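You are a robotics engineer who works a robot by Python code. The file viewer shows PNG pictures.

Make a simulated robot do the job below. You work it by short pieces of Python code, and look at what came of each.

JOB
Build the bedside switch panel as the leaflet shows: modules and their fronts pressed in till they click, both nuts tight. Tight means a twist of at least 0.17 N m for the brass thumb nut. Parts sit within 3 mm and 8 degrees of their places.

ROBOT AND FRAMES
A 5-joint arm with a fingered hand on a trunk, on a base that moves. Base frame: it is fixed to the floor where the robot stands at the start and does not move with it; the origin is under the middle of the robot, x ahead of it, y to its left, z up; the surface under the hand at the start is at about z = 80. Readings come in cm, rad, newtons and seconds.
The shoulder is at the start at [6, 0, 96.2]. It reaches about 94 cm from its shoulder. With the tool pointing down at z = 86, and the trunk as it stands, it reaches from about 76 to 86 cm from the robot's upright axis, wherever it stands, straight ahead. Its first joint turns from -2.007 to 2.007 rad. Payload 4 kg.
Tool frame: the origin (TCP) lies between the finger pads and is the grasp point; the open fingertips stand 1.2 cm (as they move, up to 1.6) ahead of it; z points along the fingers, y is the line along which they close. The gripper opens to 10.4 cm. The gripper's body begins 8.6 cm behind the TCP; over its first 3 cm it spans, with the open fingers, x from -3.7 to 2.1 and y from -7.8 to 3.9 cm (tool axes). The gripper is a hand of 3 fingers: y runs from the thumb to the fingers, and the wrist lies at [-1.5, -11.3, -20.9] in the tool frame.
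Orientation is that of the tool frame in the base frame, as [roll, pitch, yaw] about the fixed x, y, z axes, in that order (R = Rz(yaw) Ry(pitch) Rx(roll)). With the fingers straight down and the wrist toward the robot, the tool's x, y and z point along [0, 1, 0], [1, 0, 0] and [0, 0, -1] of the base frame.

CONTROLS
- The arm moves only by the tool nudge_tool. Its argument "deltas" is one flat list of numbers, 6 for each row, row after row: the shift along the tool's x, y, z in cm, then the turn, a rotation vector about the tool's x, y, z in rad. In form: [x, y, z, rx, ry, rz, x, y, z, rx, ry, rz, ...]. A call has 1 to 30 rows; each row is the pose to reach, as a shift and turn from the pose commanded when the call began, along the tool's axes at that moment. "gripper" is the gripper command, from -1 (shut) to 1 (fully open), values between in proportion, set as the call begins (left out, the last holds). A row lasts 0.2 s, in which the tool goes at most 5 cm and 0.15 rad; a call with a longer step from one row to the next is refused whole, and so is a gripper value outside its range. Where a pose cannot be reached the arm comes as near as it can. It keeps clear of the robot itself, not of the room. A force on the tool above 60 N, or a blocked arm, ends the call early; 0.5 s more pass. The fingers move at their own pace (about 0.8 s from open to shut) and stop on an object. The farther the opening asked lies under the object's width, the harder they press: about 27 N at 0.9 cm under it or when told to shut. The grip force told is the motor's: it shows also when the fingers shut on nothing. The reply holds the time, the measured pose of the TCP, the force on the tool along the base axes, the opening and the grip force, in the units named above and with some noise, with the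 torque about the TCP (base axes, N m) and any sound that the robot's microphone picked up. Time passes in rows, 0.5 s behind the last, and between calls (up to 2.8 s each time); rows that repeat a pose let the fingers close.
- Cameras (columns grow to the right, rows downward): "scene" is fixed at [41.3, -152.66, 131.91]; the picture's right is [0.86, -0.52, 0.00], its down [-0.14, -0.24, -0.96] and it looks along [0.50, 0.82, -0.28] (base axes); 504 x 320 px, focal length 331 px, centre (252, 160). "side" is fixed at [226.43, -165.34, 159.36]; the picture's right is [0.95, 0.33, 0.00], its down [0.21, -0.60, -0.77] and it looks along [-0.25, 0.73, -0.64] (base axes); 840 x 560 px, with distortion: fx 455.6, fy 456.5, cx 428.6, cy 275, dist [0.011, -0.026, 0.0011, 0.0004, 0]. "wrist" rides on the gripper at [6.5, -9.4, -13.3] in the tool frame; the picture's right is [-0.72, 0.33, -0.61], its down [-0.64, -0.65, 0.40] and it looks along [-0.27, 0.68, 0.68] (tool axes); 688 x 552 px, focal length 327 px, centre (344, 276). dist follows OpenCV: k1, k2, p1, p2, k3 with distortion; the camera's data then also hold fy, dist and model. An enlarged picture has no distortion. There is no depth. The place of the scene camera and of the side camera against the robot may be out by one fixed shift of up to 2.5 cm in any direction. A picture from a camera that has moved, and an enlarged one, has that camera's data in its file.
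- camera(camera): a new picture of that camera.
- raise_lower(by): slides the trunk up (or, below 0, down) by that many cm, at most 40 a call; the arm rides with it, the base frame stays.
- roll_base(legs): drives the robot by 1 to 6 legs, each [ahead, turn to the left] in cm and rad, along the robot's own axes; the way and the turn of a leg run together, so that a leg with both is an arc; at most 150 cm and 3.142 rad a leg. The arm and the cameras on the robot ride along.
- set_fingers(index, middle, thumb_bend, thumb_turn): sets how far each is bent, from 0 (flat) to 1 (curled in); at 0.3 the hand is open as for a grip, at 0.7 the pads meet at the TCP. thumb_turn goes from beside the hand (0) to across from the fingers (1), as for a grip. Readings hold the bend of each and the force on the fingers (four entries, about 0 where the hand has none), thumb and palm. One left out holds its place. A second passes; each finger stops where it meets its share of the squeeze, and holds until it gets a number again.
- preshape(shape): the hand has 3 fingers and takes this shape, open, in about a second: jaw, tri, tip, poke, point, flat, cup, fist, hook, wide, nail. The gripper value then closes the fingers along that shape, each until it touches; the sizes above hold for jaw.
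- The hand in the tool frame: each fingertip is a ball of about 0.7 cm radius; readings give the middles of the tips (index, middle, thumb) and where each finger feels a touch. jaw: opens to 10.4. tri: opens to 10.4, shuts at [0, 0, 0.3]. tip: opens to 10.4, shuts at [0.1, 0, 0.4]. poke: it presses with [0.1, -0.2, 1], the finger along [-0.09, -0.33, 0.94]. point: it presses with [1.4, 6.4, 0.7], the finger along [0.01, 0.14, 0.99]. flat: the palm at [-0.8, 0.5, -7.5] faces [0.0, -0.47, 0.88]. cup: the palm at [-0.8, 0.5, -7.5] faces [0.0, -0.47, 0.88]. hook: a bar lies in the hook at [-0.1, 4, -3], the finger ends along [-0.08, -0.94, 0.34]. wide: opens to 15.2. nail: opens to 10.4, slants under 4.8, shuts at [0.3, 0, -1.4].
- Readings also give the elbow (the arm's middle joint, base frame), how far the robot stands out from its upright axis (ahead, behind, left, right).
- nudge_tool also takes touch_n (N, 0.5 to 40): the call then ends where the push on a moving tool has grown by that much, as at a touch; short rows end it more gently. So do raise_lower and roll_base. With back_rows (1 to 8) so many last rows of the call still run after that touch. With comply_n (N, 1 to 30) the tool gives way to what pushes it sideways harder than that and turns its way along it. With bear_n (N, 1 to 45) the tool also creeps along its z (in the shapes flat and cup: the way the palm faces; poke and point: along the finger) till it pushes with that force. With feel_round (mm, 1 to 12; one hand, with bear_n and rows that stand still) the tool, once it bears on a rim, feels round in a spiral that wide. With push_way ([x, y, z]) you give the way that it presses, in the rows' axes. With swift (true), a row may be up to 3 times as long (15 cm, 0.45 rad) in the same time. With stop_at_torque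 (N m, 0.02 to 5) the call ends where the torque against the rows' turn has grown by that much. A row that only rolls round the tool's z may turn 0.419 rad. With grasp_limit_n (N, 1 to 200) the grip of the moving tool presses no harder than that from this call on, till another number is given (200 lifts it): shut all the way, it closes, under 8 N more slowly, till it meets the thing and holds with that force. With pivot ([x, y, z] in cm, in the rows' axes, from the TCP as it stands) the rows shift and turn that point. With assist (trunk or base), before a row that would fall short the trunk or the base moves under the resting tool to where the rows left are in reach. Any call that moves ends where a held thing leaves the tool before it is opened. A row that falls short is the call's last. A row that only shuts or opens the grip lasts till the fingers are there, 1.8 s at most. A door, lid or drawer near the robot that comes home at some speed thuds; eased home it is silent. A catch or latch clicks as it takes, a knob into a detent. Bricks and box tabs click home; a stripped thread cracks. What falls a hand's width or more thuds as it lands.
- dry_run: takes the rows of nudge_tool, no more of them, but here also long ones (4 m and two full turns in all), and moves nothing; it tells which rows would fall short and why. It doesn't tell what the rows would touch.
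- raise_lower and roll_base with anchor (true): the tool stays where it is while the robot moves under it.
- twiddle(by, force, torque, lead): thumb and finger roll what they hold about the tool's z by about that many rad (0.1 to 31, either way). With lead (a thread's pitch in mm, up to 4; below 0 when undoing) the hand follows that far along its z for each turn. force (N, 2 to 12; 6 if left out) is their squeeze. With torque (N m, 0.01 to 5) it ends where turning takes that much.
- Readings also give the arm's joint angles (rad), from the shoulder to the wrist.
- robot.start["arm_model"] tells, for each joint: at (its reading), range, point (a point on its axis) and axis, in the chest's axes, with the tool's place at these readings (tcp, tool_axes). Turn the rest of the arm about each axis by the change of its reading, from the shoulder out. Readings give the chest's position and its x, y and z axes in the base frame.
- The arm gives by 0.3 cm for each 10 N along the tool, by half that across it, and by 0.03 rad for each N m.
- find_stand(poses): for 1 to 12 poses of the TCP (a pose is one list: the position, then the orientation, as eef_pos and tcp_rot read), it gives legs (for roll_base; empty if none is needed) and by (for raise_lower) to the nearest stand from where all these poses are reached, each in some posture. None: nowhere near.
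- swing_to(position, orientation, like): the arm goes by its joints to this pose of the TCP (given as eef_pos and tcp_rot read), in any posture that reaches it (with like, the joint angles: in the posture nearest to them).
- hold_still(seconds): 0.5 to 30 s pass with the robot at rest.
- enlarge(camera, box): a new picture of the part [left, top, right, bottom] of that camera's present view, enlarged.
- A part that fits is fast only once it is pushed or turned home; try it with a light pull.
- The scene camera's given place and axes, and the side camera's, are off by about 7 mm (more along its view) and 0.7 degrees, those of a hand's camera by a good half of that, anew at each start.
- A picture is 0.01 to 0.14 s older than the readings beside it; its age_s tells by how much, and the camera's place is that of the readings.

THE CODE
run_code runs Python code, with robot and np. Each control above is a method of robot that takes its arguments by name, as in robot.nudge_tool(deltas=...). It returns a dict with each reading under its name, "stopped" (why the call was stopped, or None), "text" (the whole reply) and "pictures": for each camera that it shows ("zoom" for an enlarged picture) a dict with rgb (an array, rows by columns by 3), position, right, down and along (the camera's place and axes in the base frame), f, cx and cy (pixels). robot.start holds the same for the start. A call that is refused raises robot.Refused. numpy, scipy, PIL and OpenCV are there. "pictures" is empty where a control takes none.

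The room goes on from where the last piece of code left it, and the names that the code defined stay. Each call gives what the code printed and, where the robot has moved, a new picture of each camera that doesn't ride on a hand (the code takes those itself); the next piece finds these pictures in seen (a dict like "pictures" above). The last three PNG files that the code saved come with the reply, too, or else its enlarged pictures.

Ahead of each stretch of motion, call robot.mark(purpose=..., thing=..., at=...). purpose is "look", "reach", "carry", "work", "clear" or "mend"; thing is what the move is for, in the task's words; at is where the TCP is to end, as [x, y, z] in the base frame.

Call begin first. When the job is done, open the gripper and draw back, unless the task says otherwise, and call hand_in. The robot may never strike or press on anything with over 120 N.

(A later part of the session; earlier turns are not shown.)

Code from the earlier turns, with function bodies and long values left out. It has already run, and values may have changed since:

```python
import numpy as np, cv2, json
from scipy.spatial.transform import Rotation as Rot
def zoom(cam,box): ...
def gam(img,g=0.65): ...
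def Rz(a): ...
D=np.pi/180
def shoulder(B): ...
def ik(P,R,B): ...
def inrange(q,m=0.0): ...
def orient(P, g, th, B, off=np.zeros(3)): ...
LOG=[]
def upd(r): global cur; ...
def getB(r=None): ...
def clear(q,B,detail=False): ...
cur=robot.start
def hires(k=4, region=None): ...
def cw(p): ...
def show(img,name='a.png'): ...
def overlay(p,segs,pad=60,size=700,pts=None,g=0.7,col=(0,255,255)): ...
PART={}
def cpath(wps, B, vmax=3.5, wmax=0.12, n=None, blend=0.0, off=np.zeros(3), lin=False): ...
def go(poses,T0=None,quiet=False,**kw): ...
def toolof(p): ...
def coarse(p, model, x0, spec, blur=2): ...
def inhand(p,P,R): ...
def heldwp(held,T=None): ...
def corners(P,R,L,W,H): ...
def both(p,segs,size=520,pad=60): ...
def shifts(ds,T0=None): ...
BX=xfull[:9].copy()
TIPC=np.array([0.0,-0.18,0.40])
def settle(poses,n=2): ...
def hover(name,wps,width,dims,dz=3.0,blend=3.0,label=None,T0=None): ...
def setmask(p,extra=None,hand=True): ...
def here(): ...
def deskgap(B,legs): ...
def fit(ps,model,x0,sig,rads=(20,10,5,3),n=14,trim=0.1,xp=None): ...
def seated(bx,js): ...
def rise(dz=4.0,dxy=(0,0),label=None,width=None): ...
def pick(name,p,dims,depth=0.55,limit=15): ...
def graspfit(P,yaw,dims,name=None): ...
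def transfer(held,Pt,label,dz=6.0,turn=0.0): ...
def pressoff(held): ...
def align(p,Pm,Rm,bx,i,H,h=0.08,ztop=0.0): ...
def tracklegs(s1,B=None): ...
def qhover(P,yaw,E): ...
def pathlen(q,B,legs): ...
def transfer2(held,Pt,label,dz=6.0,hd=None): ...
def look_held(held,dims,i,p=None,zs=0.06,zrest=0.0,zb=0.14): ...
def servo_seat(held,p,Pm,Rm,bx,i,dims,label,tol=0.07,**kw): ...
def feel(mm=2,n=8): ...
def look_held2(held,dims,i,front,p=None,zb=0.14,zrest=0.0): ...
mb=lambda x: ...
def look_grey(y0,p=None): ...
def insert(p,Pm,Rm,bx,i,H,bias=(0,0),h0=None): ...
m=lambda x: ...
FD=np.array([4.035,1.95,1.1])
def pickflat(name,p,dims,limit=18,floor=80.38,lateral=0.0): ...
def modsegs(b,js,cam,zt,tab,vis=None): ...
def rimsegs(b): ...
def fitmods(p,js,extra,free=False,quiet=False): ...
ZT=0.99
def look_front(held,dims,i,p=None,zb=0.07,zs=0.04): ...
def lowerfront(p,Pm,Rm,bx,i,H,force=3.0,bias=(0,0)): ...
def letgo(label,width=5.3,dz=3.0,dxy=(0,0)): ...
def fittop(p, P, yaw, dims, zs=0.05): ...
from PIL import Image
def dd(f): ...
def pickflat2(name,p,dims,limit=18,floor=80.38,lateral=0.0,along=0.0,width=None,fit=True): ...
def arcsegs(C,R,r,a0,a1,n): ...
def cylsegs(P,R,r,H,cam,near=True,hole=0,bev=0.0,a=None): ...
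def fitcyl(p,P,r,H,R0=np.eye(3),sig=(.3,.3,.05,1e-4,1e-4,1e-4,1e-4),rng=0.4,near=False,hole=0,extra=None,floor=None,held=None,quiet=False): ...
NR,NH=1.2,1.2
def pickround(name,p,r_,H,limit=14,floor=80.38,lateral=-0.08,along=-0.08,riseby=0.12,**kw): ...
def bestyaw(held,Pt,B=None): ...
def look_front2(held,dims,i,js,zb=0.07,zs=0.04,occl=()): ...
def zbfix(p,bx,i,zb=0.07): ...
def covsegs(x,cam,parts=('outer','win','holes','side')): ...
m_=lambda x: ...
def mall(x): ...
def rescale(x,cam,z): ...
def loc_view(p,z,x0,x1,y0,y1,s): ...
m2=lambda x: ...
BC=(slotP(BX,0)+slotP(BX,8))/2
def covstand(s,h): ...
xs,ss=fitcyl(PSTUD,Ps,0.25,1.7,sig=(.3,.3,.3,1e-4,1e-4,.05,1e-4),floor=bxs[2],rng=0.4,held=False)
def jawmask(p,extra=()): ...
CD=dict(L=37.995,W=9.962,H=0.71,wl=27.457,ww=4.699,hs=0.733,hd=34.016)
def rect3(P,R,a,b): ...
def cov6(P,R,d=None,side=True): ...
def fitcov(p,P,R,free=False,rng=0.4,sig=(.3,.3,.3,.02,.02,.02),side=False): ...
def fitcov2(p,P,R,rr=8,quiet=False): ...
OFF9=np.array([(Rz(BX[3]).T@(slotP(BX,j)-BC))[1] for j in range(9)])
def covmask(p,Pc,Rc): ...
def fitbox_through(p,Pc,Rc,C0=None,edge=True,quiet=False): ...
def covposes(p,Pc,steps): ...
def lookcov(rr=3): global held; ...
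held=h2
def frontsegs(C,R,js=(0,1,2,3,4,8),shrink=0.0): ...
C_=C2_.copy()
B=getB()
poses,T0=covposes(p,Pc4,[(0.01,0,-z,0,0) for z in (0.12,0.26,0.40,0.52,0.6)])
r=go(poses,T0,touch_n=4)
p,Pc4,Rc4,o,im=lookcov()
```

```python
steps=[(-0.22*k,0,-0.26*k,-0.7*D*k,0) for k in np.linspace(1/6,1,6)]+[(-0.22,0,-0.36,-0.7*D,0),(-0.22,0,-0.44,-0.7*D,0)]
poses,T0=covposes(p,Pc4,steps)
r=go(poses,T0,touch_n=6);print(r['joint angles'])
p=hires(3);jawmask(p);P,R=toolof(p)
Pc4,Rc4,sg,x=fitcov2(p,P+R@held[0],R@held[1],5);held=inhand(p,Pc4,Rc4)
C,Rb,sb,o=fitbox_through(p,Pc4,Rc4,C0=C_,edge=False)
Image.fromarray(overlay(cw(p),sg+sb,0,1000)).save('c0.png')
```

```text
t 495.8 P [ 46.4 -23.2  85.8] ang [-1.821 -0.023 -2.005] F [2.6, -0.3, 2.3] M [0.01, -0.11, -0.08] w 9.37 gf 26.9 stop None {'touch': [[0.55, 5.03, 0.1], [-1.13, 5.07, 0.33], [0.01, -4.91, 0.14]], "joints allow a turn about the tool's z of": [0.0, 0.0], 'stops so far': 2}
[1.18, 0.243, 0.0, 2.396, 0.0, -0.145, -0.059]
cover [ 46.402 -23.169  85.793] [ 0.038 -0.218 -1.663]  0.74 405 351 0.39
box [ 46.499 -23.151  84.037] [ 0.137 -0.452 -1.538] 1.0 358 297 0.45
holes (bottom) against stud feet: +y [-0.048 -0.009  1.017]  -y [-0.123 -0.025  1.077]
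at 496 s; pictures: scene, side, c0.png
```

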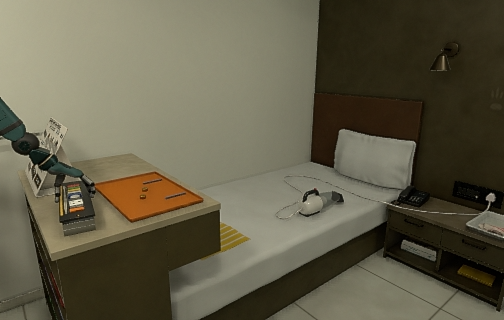

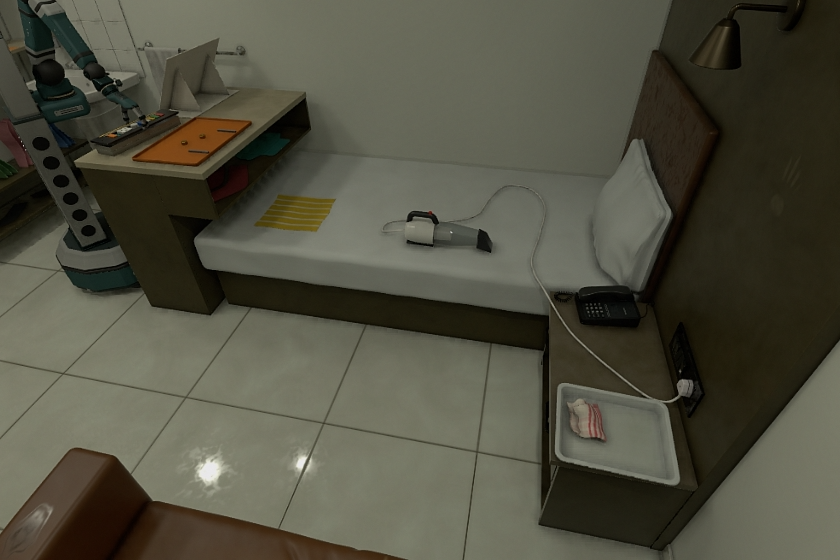

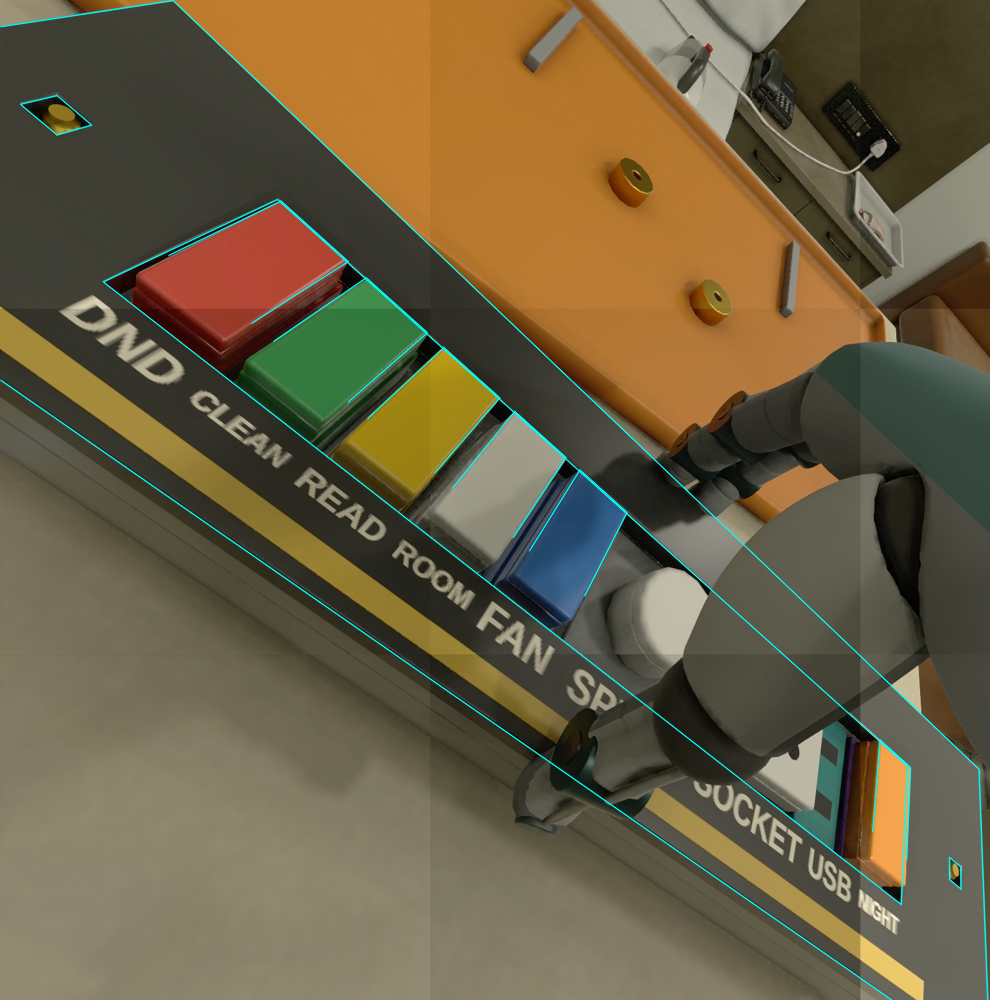

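```python
steps=[(0.06,0,0.06,0.05*D,0),(0.11,0,0.02,0.1*D,0)]+[(0.11,0,-z,0.1*D,0) for z in np.arange(0.15,1.36,0.15)]
poses,T0=covposes(p,Pc4,steps)
r=go(poses,T0,touch_n=8);print(r['joint angles'])
p=hires(3);jawmask(p);P,R=toolof(p)
Pc4,Rc4,sg,x=fitcov2(p,P+R@held[0],R@held[1],5);held=inhand(p,Pc4,Rc4)
Image.fromarray(overlay(cw(p),sg,0,1000)).save('c0.png')
zs=zoom('side',[85,100,195,170]);Image.fromarray(gam(zs['rgb'],.6)).save('c2.png')
```

```text
t 498.6 P [ 46.49 -23.25  84.94] ang [-1.823  0.034 -2.005] F [-0.7, 1.5, 1.1] M [-0.03, -0.02, -0.05] w 9.38 gf 27.6 stop stopped in row 11: the force on the tool changed by as much as was asked; the commanded pose now lies on the row's line, as far along as the tool got {'touch': [[0.6, 5.07, 0.08], [-1.05, 5.05, 0.36], [0.03, -4.92, 0.22]], "joints allow a turn about the tool's z of": [0.0, 0.0], 'stops so far': 2, 'stopped in row 11': "the force on the tool changed by as much as was asked; the commanded pose now lies on the row's line, as far along as the tool got"}
[1.18, 0.274, 0.0, 2.393, 0.0, -0.169, -0.059]
cover [ 46.645 -23.231  84.811] [ 0.115 -0.328 -1.34 ]  0.62 370 318 0.48
at 499 s; pictures: scene, side, c0.png, c2.png
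```

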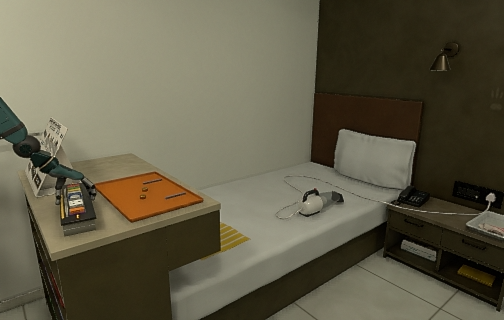

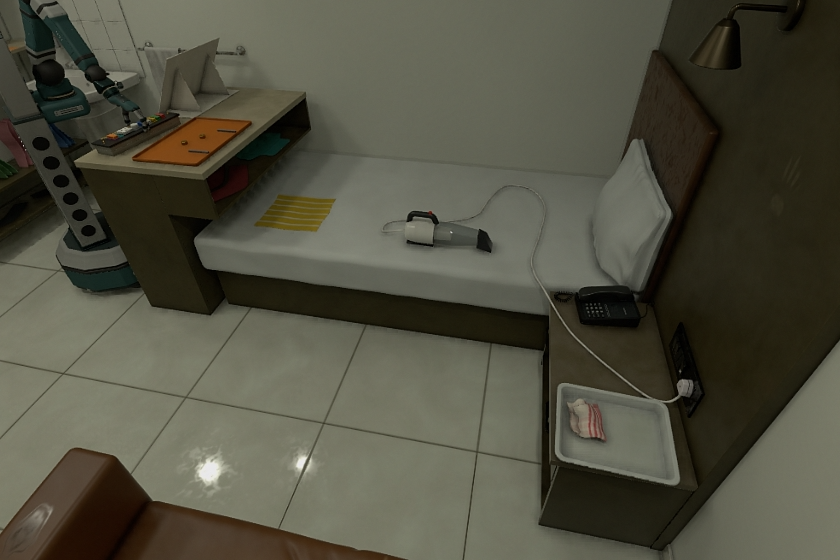

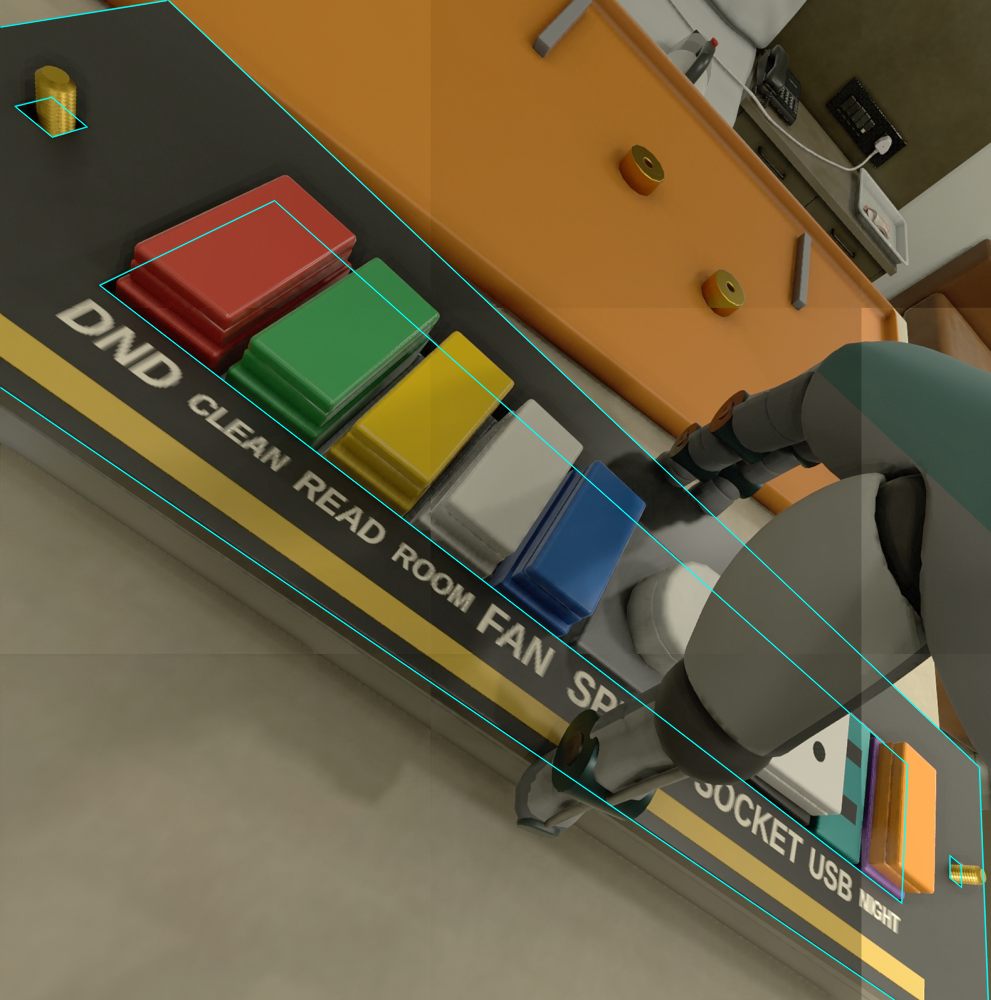

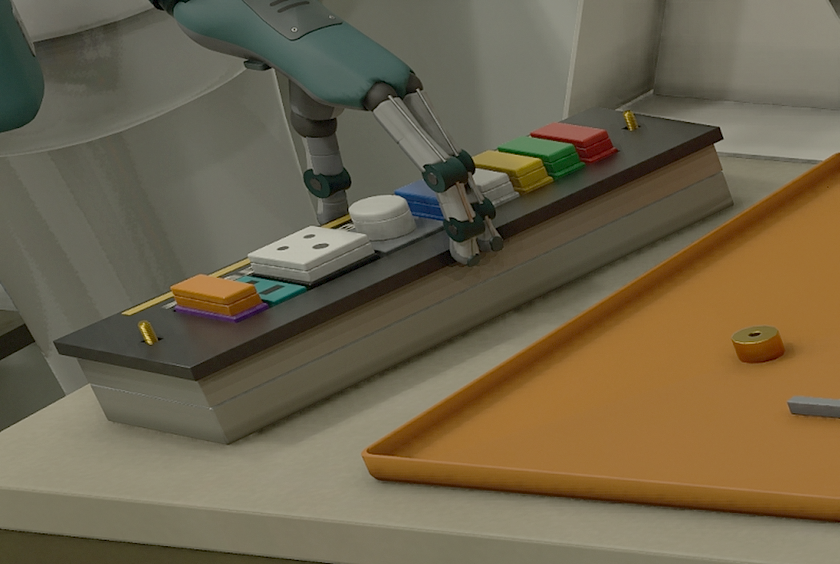

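```python
PSEAT=p
zst=zoom('wrist',[0,45,60,110]);Image.fromarray(gam(zst['rgb'],.6)).save('c1.png')
poses,T0=shifts([(0,0,z) for z in (0,0,0.3,1.2,2.4,3.3,3.7)],toolof(p))
robot.mark(purpose='clear',thing='cover plate',at=list(poses[-1][0]))
r=go(poses,T0,gripper=1,grasp_limit_n=200)
PFIN=hires(3)
B=getB()
def vertyaw(P,B,off):
    gs=np.arange(-45,45,0.1)*D;return gs[int(np.argmin([abs(orient(np.array(P,float),g,0,B,off)[1]) for g in gs]))]
STUD={k:BC+Rz(BX[3])@[0,k*17.0,1.8] for k in(1,-1)}
for nm,P in (('nut1',PART['nut1']['p']),('nut2',PART['nut2']['p']),('+y',STUD[1]+[0,0,0.3]),('-y',STUD[-1]+[0,0,.3])):
    g=vertyaw(P,B,TIPC);R_,_=orient(P,g,0,B,TIPC);qq=ik(P-R_@TIPC,R_,B);print(nm,P,round(g/D,1),qq,inrange(qq,0.02),clear(qq,B))
Image.fromarray(cv2.resize(gam(PFIN['rgb'],.65),None,fx=.5,fy=.5,interpolation=cv2.INTER_AREA)).save('c0.png')
```

```text
t 505.3 P [ 46.51 -23.35  88.64] ang [-1.823  0.034 -2.005] F [0.0, -0.6, 0.5] M [-0.03, 0.02, 0.01] w 9.51 gf 0.1 stop None {"joints allow a turn about the tool's z of": [0.0, 0.0], 'stops so far': 2}
nut1 [ 73.   -15.47  81.58] 3.5 [ 1.04   0.906  1.338  0.251 -0.001] True 15.741860923162617
nut2 [ 70.25 -23.46  81.58] -3.2 [ 1.157  0.83   1.488  0.178 -0.   ] True 20.18794341668121
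Traceback (most recent call last):
  File "code187", line 12, in <module>
    g=vertyaw(P,B,TIPC);R_,_=orient(P,g,0,B,TIPC);qq=ik(P-R_@TIPC,R_,B);print(nm,P,round(g/D,1),qq,inrange(qq,0.02),clear(qq,B))
  File "code187", line 9, in vertyaw
    gs=np.arange(-45,45,0.1)*D;return gs[int(np.argmin([abs(orient(np.array(P,float),g,0,B,off)[1]) for g in gs]))]
                                                        ~~~^^^^^^^^^^^^^^^^^^^^^^^^^^^^^^^^^^^^^^^^
TypeError: bad operand type for abs(): 'NoneType'
at 507 s; pictures: scene, side, c1.png
```

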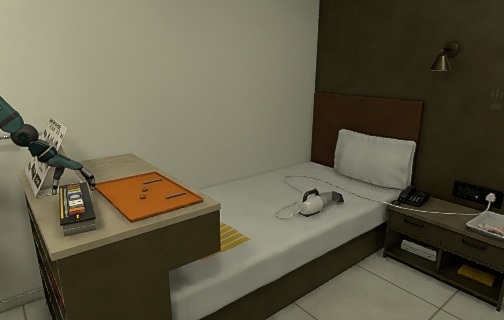

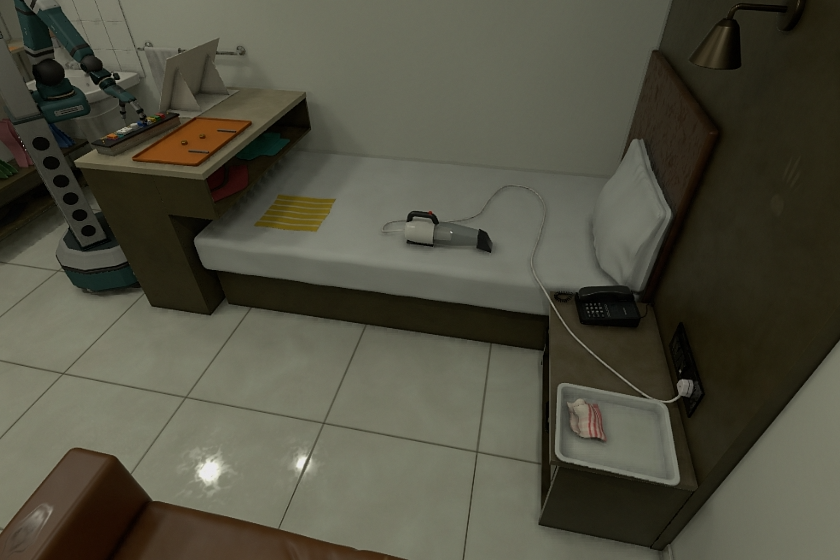

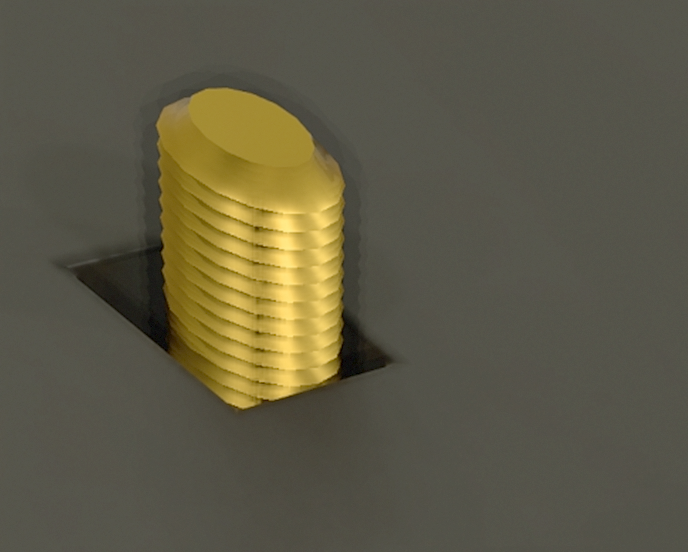

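```python
def vertyaw(P,B,off):
    S=shoulder(B);g0=np.arctan2(P[1]-S[1],P[0]-S[0]);gs=g0+np.arange(-8,8,0.05)*D
    return gs[int(np.argmin([abs(orient(np.array(P,float),g,0,B,off)[1]) for g in gs]))]
for nm,P in (('+y',STUD[1]+[0,0,0.3]),('-y',STUD[-1]+[0,0,.3])):
    g=vertyaw(P,B,TIPC);R_,_=orient(P,g,0,B,TIPC);qq=ik(P-R_@TIPC,R_,B);print(nm,P,round(g/D,1),qq,inrange(qq,0.02),clear(qq,B))
jawmask(PFIN)
Pf,Rf,sg,x=fitcov(PFIN,np.array([46.55,-23.25,84.72]),Rz(BX[3]),rng=0.3)
Image.fromarray(overlay(cw(PFIN),sg,0,1000)).save('c0.png')
```

```text
+y [47.039 -6.295 85.971] 16.8 [ 0.807  0.296  2.291 -0.092 -0.   ] True 5.192124313132489
-y [ 46.041 -40.281  85.971] -25.8 [ 1.55   0.308  2.272 -0.084  0.   ] True 28.260624846740196
cover [ 46.448 -23.306  84.845] [ 0.115 -0.121 -1.611]  0.67 363 316 0.37
at 507 s; pictures: c0.png
```

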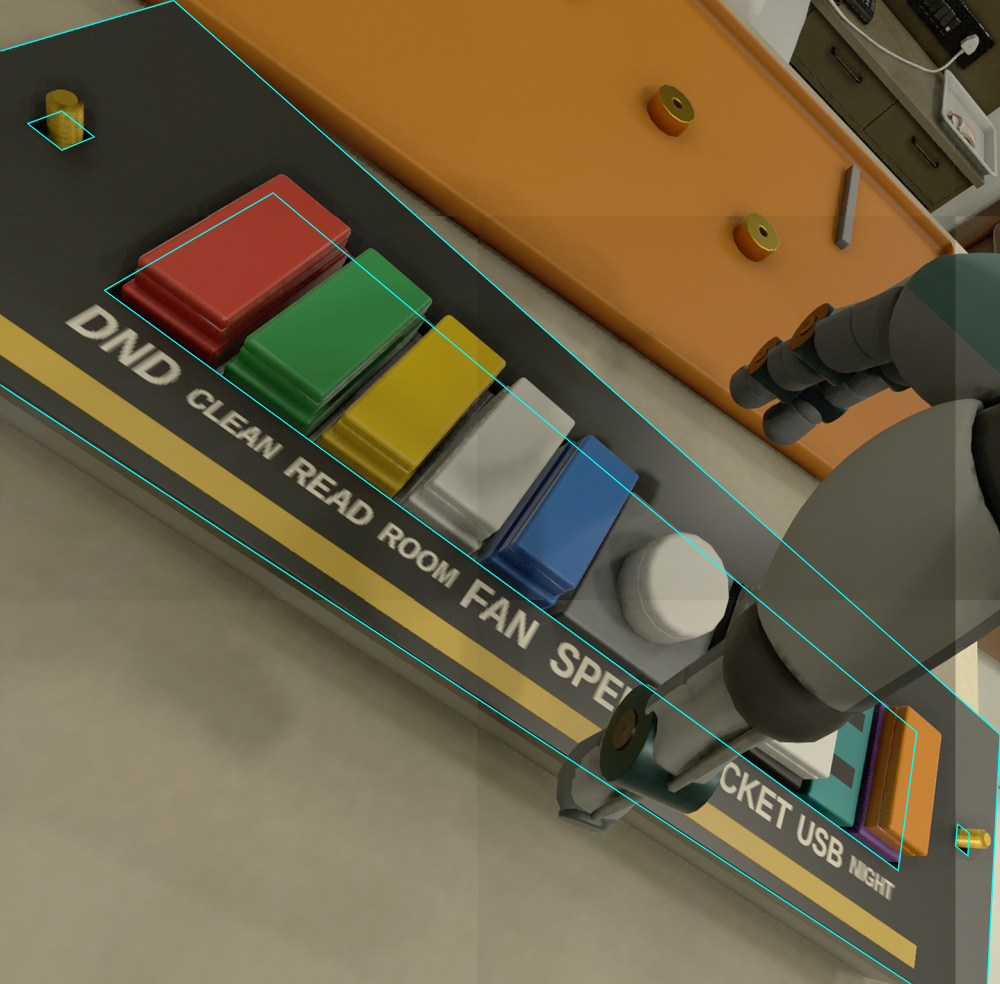

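```python
pt=PART['nut2'];pt['yaw']=vertyaw(pt['p'],getB(),TIPC)
robot.mark(purpose='reach',thing='brass thumb nut',at=list(pt['p']))
r=upd(robot.preshape(shape='tip'))
p=hover('nut2',[lambda w,t:(np.array([62.5,-23.4,88.2]),t[1],0.0)],3.0,[2.4,2.4,1.2],dz=2.8,blend=4,label='brass thumb nut')
xn,sn=fitcyl(p,pt['p'],NR,NH,sig=(.3,.3,.08,1e-4,1e-4,1e-4,1e-4),rng=0.5,near=True,hole=0.33)
show(overlay(cw(p),sn,120,500));print(cur['fingertips'])
```

```text
t 510.5 P [ 70.48 -23.31  84.76] ang [-3.368  0.263  0.172] F [-0.6, -0.6, -0.1] M [0.0, 0.02, 0.03] w 2.91 gf 0.2 stop None {"joints allow a turn about the tool's z of": [0.0, 0.0], 'stops so far': 2}
cyl [ 70.148 -23.386  81.391   0.      0.      1.2     1.2  ] 0.86 138 95 1.02
[[0.01, 2.17, 0.4], [-0.81, -0.37, -4.7], [-0.06, -2.31, 0.3]]
at 511 s; pictures: scene, side, a.png
```

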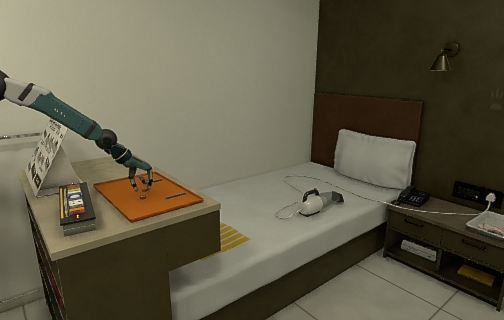

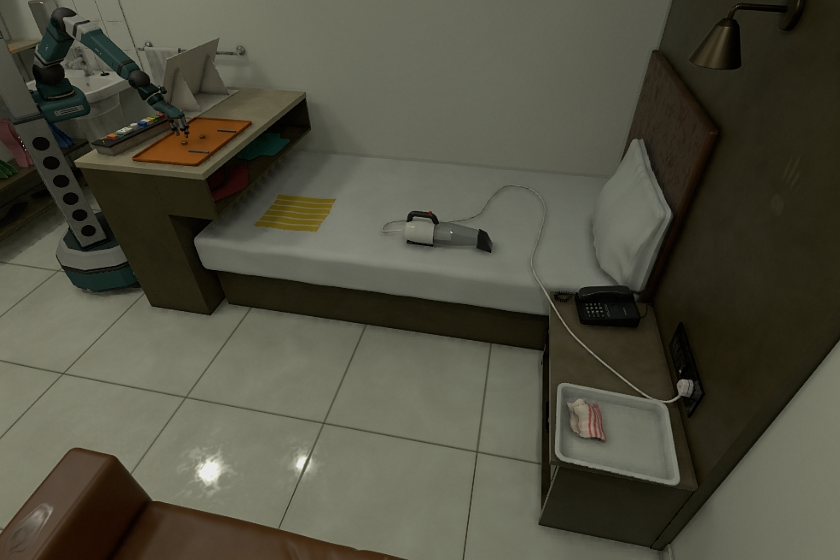

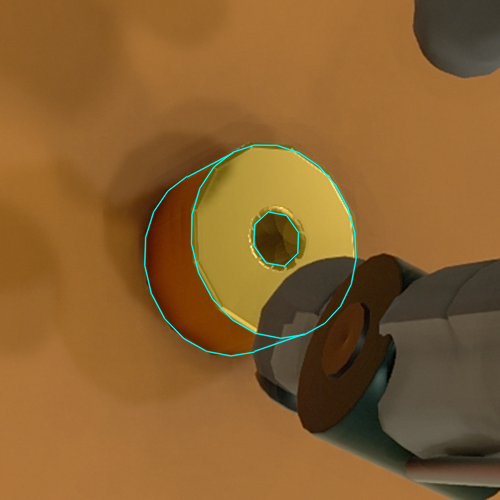

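```python
pt['p']=xn[:3]+[-0.04,0.03,0.06]
held,im=pickround('nut2',p,NR,NH,limit=10,lateral=-0.06,along=-0.1,riseby=0.06,near=True,hole=0.33)
show(im)
```

```text
touch at 81.69 True [[0.3, 2.3, 1.3], None, None] 2.91
w 1.9 [-0.2, -0.5, 0.0] [[0.11, 1.07, 0.37], None, [0.06, -1.16, 0.24]] [[0.11, 1.55, 0.44], [-0.86, -0.47, -5.32], [0.03, -1.65, 0.26]]
cyl [ 70.038 -23.438  81.499   0.      0.      1.2     1.2  ] 0.71 125 82 0.98
in hand [ 0.053 -0.081  0.153] [ 0.07 -0.05  0.35]
at 515 s; pictures: scene, side, a.png
```

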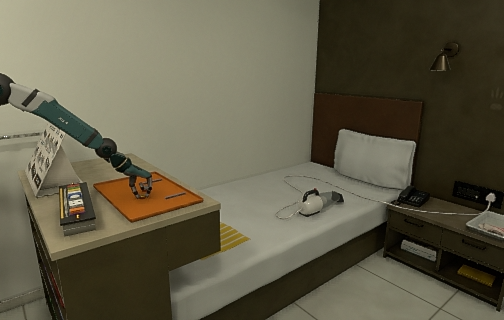

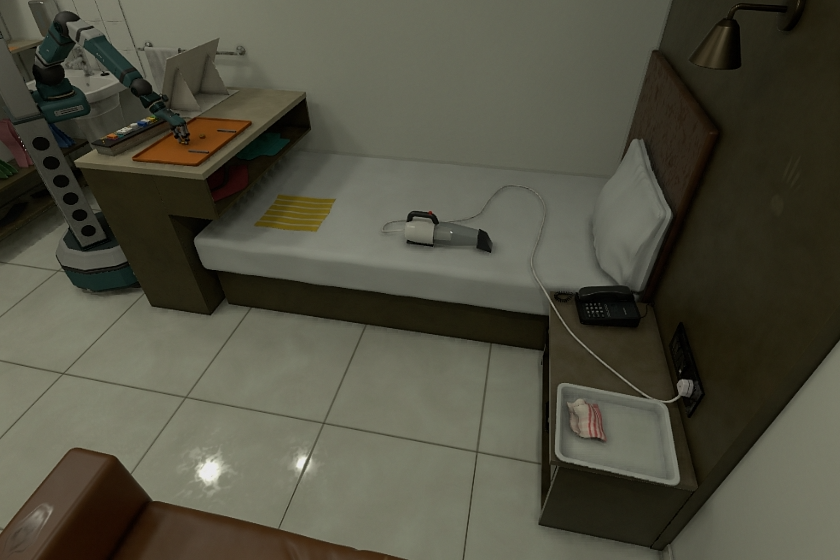

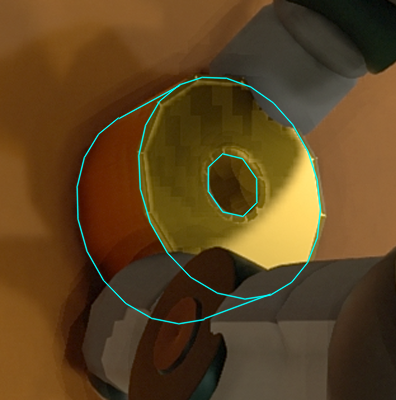

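```python
B=getB()
def nutcarry(held,k,gap=1.7):
    S=STUD[k].copy();S[2]=85.8;Pt=S+[0,0,gap+NH];g=vertyaw(Pt,getB(),held[0])
    T0=here();w=heldwp(held,T0);t=(Pt,g,0.0)
    wps=[w,(np.array([w[0][0],w[0][1],86.5]),w[1],0.0),(0.45*Pt+0.55*w[0]+[0,0,0],0.45*g+0.55*w[1],0.0),t]
    wps[2][0][2]=88.9
    poses=settle(cpath(wps,getB(),vmax=3.2,blend=3.0,off=held[0]))
    robot.mark(purpose='carry',thing='brass thumb nut',at=list(poses[-1][0]-[0,0,gap]))
    return go(poses,T0)
def nutlook(held,k):
    p=hires(5,[200,250,480,520]);P,R=toolof(p);P0=P+R@held[0]
    xn,sn=fitcyl(p,P0,NR,NH,R0=R@held[1],sig=(.2,.2,.03,.03,.03,1e-4,1e-4),rng=0.2,near=True,hole=0.33)
    Rn=Rot.from_rotvec([xn[3],xn[4],0]).as_matrix()@R@held[1]
    print('nut in hand',R.T@(xn[:3]-P),'axis',Rn[:,2],cur['fingertips'])
    return p,xn,Rn,sn
r=nutcarry(held,-1)
p,xn,Rn,sn=nutlook(held,-1)
S=STUD[-1].copy();S[2]=85.8
ss=cylsegs(S,np.eye(3),0.3,1.05,np.array(cw(p)['position']))
show(both(p,sn+ss,520,90))
```

```text
t 518.9 P [ 46.04 -40.4   88.68] ang [-25.829  -0.149   0.   ] F [-0.4, -0.5, -1.0] M [-0.03, 0.01, -0.03] w 1.92 gf 10.4 stop None {'mean force': [-0.14, -0.23, -0.27], 'touch': [[0.0, 1.24, 0.39], None, [0.13, -1.17, 0.35]], "joints allow a turn about the tool's z of": [0.0, 0.0], 'stops so far': 2}
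Traceback (most recent call last):
  File "code191", line 17, in <module>
    p,xn,Rn,sn=nutlook(held,-1)
               ~~~~~~~^^^^^^^^^
  File "code191", line 11, in nutlook
    p=hires(5,[200,250,480,520]);P,R=toolof(p);P0=P+R@held[0]
AssertionError: (1642.4, 722.9, 130.5, 200, 250)
at 519 s; pictures: scene, side, 1388_zoom.png
```

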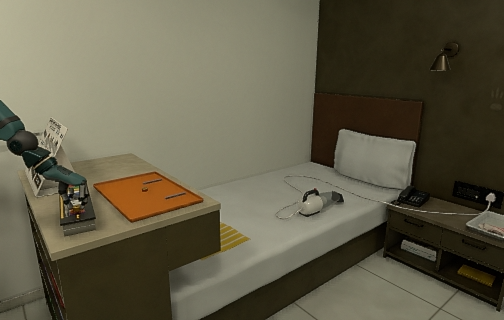

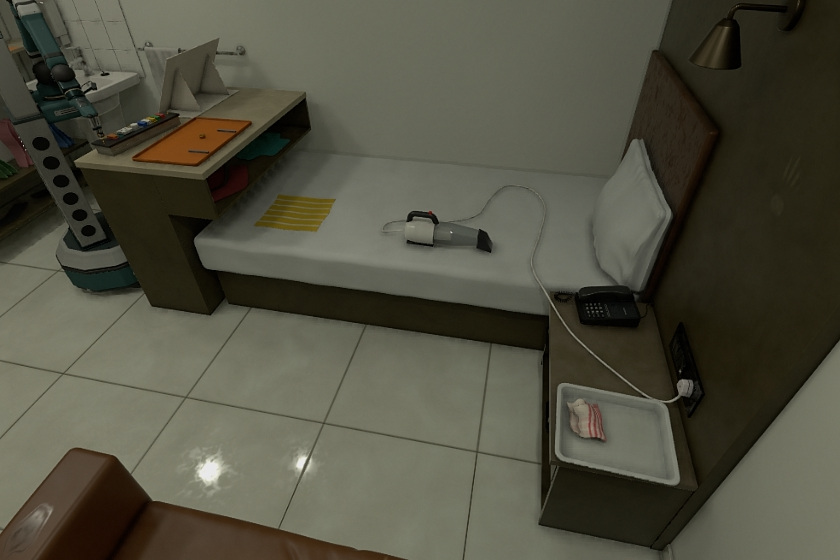

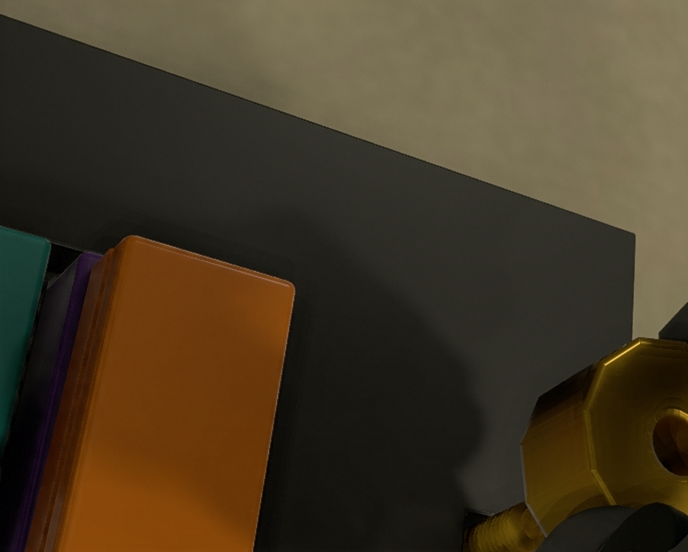

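```python
def nutlook(held,k):
    p=hires(4,[60,170,520,552]);P,R=toolof(p);P0=P+R@held[0]
    xn,sn=fitcyl(p,P0,NR,NH,R0=R@held[1],sig=(.2,.2,.03,.03,.03,1e-4,1e-4),rng=0.2,near=True,hole=0.33)
    Rn=Rot.from_rotvec([xn[3],xn[4],0]).as_matrix()@R@held[1]
    print('nut in hand',R.T@(xn[:3]-P),'axis',Rn[:,2],cur['fingertips'])
    return p,xn,Rn,sn
p,xn,Rn,sn=nutlook(held,-1)
def covlook(p,k,xn):
    q=cw(p);p['held']=True
    ex=[corners(xn[:3]+[0,0,.1],Rz(a),2.5,2.5,1.4) for a in(0,.52,1.05)]
    setmask(p,ex);p['held']=False
    R0=Rz(BX[3]);cam=np.array(q['position']);j=8 if k<0 else 0
    def m(x):
        R=Rot.from_rotvec(x[3:6]).as_matrix()@R0;H=np.array(x[:3]);L=CD['L']/2-17.0;W=CD['W']/2
        s=[(H+R@[W,k*L,0],H+R@[-W,k*L,0]),(H+R@[W,k*L,0],H+R@[W,-k*9,0]),(H+R@[-W,k*L,0],H+R@[-W,-k*9,0])]
        return s+rect3(H+R@[0,-k*17+OFF9[j],ZT+FD[2]-CD['H']],R,FD[0],FD[1])
    H0=STUD[k].copy();H0[2]=84.72
    x,sc=coarse(q,m,np.r_[H0,0,0,0],{0:(0.4,0.04),1:(0.4,0.04),2:(0.3,0.1)})
    x,inf=fit(q,m,x,np.array([.3,.3,.3,.004,.004,.01]),rads=(8,5,3),n=24,trim=0.06)
    print('hole',x[:3],x[3:]/D,round(sc,2),inf['n'],inf['inl'],inf['med'])
    return x[:3],m(x),ex
Hh_,sc_,ex=covlook(p,-1,xn)
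xs,ss=fitcyl(p,Hh_+[0,0,0.97],0.3,1.0,sig=(.1,.1,1e-4,1e-4,1e-4,1e-4,1e-4),rng=0.12,extra=ex,held=True)
Image.fromarray(overlay(cw(p),sn+ss+sc_,10,900)).save('c0.png');show(both(p,sn+ss,520,50))
```

```text
cyl [ 46.001 -40.183  88.575   0.014   0.011   1.2     1.2  ] 0.7 126 106 0.61
nut in hand [ 0.133 -0.063  0.11 ] axis [ 0.01  -0.014  1.   ] [[0.04, 1.59, 0.41], [-0.94, -0.36, -5.76], [0.04, -1.66, 0.3]]
hole [ 45.827 -40.182  84.673] [-0.241  0.519 -0.314] 0.92 161 147 0.42
cyl [ 45.751 -40.07   85.643  -0.      0.      0.3     1.   ] 0.99 16 12 0.58
at 519 s; pictures: c0.png, a.png
```

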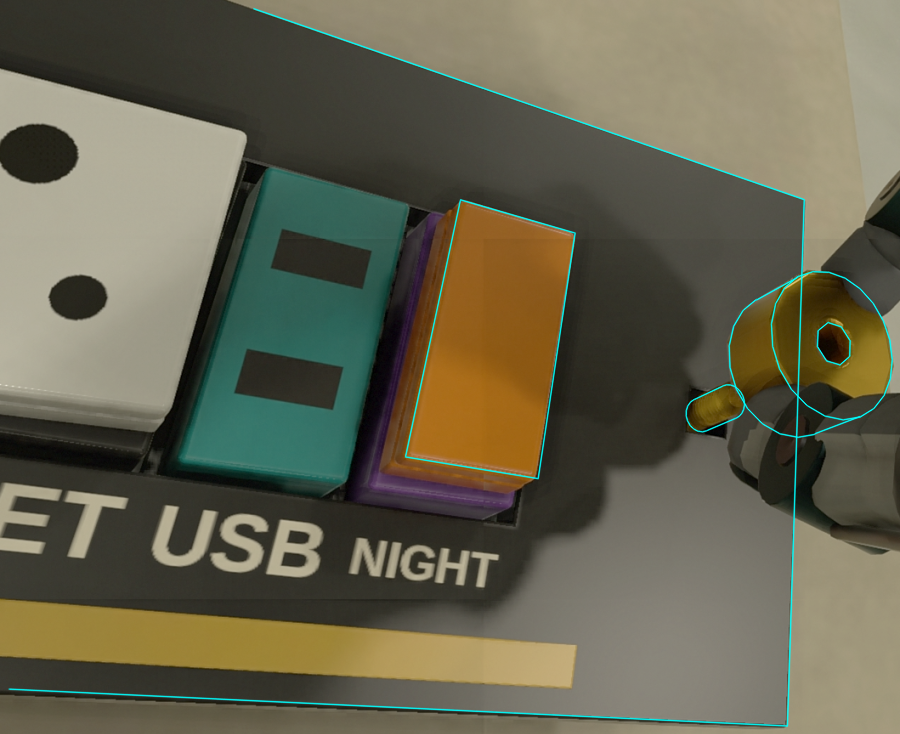

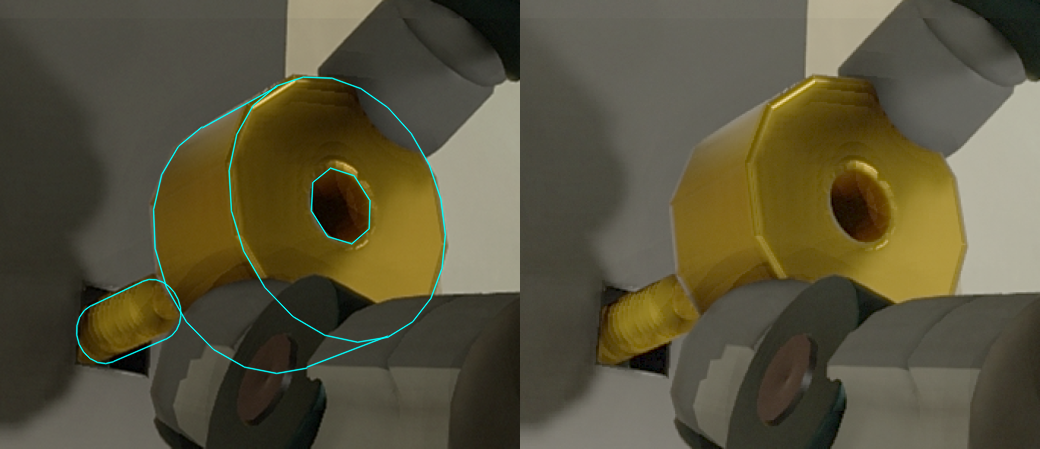

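```python
def nutdown(p,xn,Rn,S,ztop,force=2.5):
    T0=toolof(p);Pb=xn[:3]-Rn[:,2]*NH;gap=Pb[2]-ztop;dxy=np.array(S[:2])-Pb[:2];print('gap',gap,'shift',dxy)
    ds=[(dxy[0]*.6,dxy[1]*.6,-0.2),(dxy[0],dxy[1],-0.7),(dxy[0],dxy[1],-(gap-0.45))]+[(dxy[0],dxy[1],-(gap+z)) for z in np.arange(-0.25,0.75,0.12)]
    poses,T0=shifts(ds,T0)
    robot.mark(purpose='work',thing='brass thumb nut',at=list(poses[-4][0]))
    r=go(poses,T0,touch_n=force);return r
held=inhand(p,xn[:3],Rn)
r=nutdown(p,xn,Rn,[45.81,-40.16],85.74)
p,xn,Rn,sn=nutlook(held,-1)
Hh_,sc_,ex=covlook(p,-1,xn)
print('nut bottom against hole',xn[:3]-Rn[:,2]*NH-Hh_)
Image.fromarray(overlay(cw(p),sn+sc_,10,900)).save('c0.png')
```

```text
gap 1.6351818261561846 shift [-0.179  0.006]
t 521.8 P [ 45.98 -40.4   86.55] ang [-25.829  -0.034  -0.057] F [0.4, 0.3, -0.8] M [0.02, -0.01, -0.02] w 1.92 gf 10.2 stop None {'touch': [[-0.01, 1.15, 0.35], None, [-0.08, -1.17, 0.31]], "joints allow a turn about the tool's z of": [0.0, 0.0], 'stops so far': 2}
cyl [ 45.9   -40.309  86.471   0.012   0.005   1.2     1.2  ] 0.71 127 101 0.7
nut in hand [ 0.138 -0.132  0.019] axis [ 0.017 -0.026  1.   ] [[0.11, 1.6, 0.39], [-0.94, -0.36, -5.76], [0.06, -1.73, 0.35]]
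hole [ 45.887 -40.269  84.687] [-0.006  0.482 -0.007] 0.89 155 142 0.33
nut bottom against hole [-0.007 -0.009  0.584]
at 522 s; pictures: scene, side, c0.png
```

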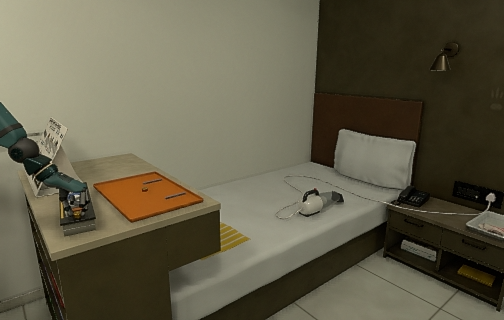

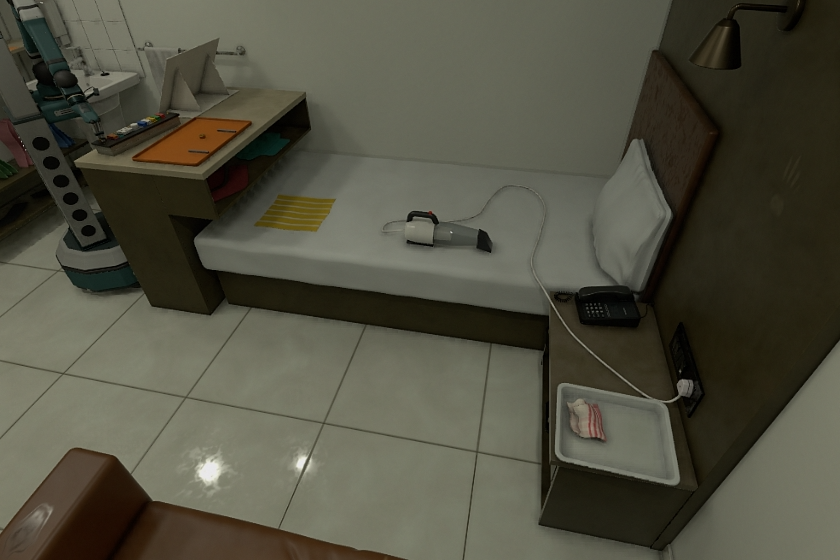

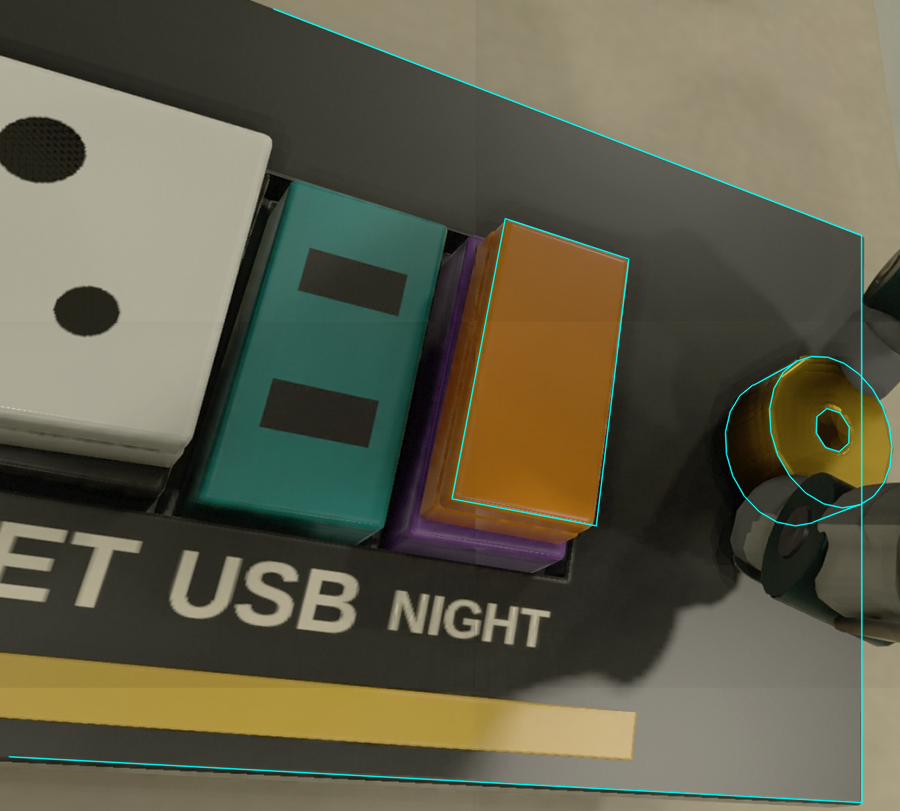

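```python
poses,T0=shifts([(0,0,-z) for z in np.arange(0.1,0.75,0.1)],toolof(p))
r=go(poses,T0,touch_n=2.5)
held=inhand(p,xn[:3],Rn)
p,xn,Rn,sn=nutlook(held,-1)
Hh_,sc_,ex=covlook(p,-1,xn)
print('nut bottom against hole',xn[:3]-Rn[:,2]*NH-Hh_)
show(both(p,sn,450,90))
zs=zoom('scene',[55,195,105,235]);Image.fromarray(gam(zs['rgb'],.6)).save('c1.png')
```

```text
t 522.9 P [ 46.   -40.39  86.43] ang [-25.829  -0.149  -0.057] F [0.2, 1.2, 0.7] M [-0.02, -0.07, 0.01] w 1.93 gf 10.0 stop stopped in row 3: the force on the tool changed by as much as was asked; the commanded pose now lies on the row's line, as far along as the tool got {'touch': [[0.1, 1.1, 0.41], None, [0.18, -1.3, 0.34]], "joints allow a turn about the tool's z of": [0.0, 0.0], 'stops so far': 2, 'stopped in row 3': "the force on the tool changed by as much as was asked; the commanded pose now lies on the row's line, as far along as the tool got"}
cyl [ 45.837 -40.183  86.357  -0.027  -0.02    1.2     1.2  ] 0.7 128 103 0.71
nut in hand [ 0.17  -0.207 -0.055] axis [-0.005  0.001  1.   ] [[0.1, 1.56, 0.37], [-0.94, -0.36, -5.76], [0.08, -1.76, 0.3]]
hole [ 45.855 -40.192  84.654] [0.556 0.683 0.325] 0.88 154 123 0.54
nut bottom against hole [-0.011  0.008  0.503]
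at 523 s; pictures: scene, side, a.png, c1.png
```

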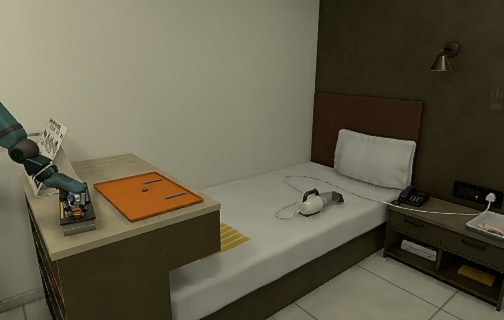

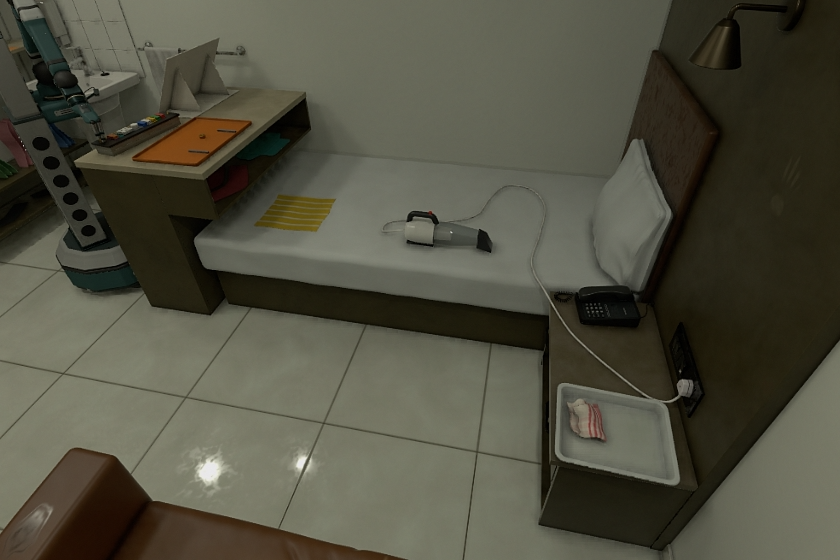

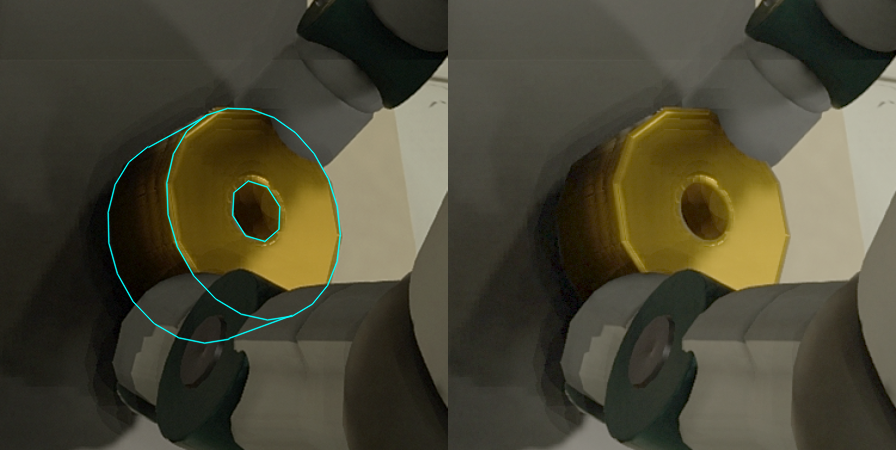

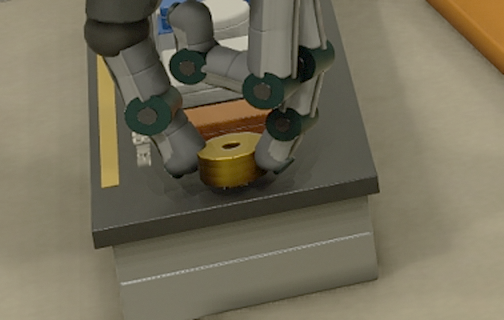

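```python
N0=(p,xn.copy(),Hh_.copy())
robot.mark(purpose='work',thing='brass thumb nut',at=[45.95,-40.35,86.05])
r=upd(robot.twiddle(by=12.6,force=8,torque=0.22,lead=1.0));print(r['text'])
p=hires(4,[60,170,520,552])
Hh_,sc_,ex=covlook(p,-1,xn)
xn2,sn=fitcyl(p,Hh_+[0,0,1.5],NR,NH,sig=(.01,.01,.4,1e-4,1e-4,1e-4,1e-4),rng=0.2,near=True,hole=0.33)
def onaxis(p,X,H):
    cam=np.array(cw(p)['position']);d=X-cam;t=((H-cam)[:2]@d[:2])/(d[:2]@d[:2]);return cam+t*d-H
print('top over cover',onaxis(p,xn2[:3],Hh_),'before',onaxis(N0[0],N0[1][:3],N0[2]))
show(both(p,sn,450,90))
zs=zoom('scene',[55,195,105,235]);Image.fromarray(gam(zs['rgb'],.6)).save('c1.png')
```

```text
clock: 557.0
eef_pos: [45.94, -40.46, 86.21]
tcp_rot: [3.139, 0.001, 1.12]
contact_force: [-0.5, -0.3, -0.3]
moment: [0.07, 0.01, 0.01]
width: 2.41
grasp_force: 0.0
shape: tip
bend: [0.59, 0.95, 0.61, 1.0]
finger forces: [0.0, 0.0, 0.0, 0.0, 0.1, 0.1]
fingertips: [[0.4, 1.99, 0.53], [-0.85, -0.32, -5.15], [-0.41, -2.11, 0.34]]
joint angles: [1.555, 0.307, 0.0, 2.279, 0.0, -0.094, -0.002]
elbow: [15.54, -27.28, 135.57]
trunk travel left (down, up): [-55.4, 43.6]
robot x, y, heading: [0.26, -26.6, 1.098]
stands out: [28.6, 28.6, 32.6, 51.5]
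chest position: [0.27, -26.55, 104.1]
chest axes: [[0.4529, 0.8915, 0.0], [-0.8915, 0.4529, 0.0], [0.0, 0.0, 1.0]]
stops so far: 2
fingers rolled: 12.619
strokes: 17
hole [ 45.719 -40.181  84.833] [ 0.12   0.777 -0.066] 0.89 158 132 0.46
cyl [ 45.719 -40.086  86.319   0.      0.      1.2     1.2  ] 0.87 145 127 0.73
top over cover [0.041 0.024 1.39 ] before [-0.009 -0.005  1.683]
at 557 s; pictures: scene, side, a.png, c1.png
```

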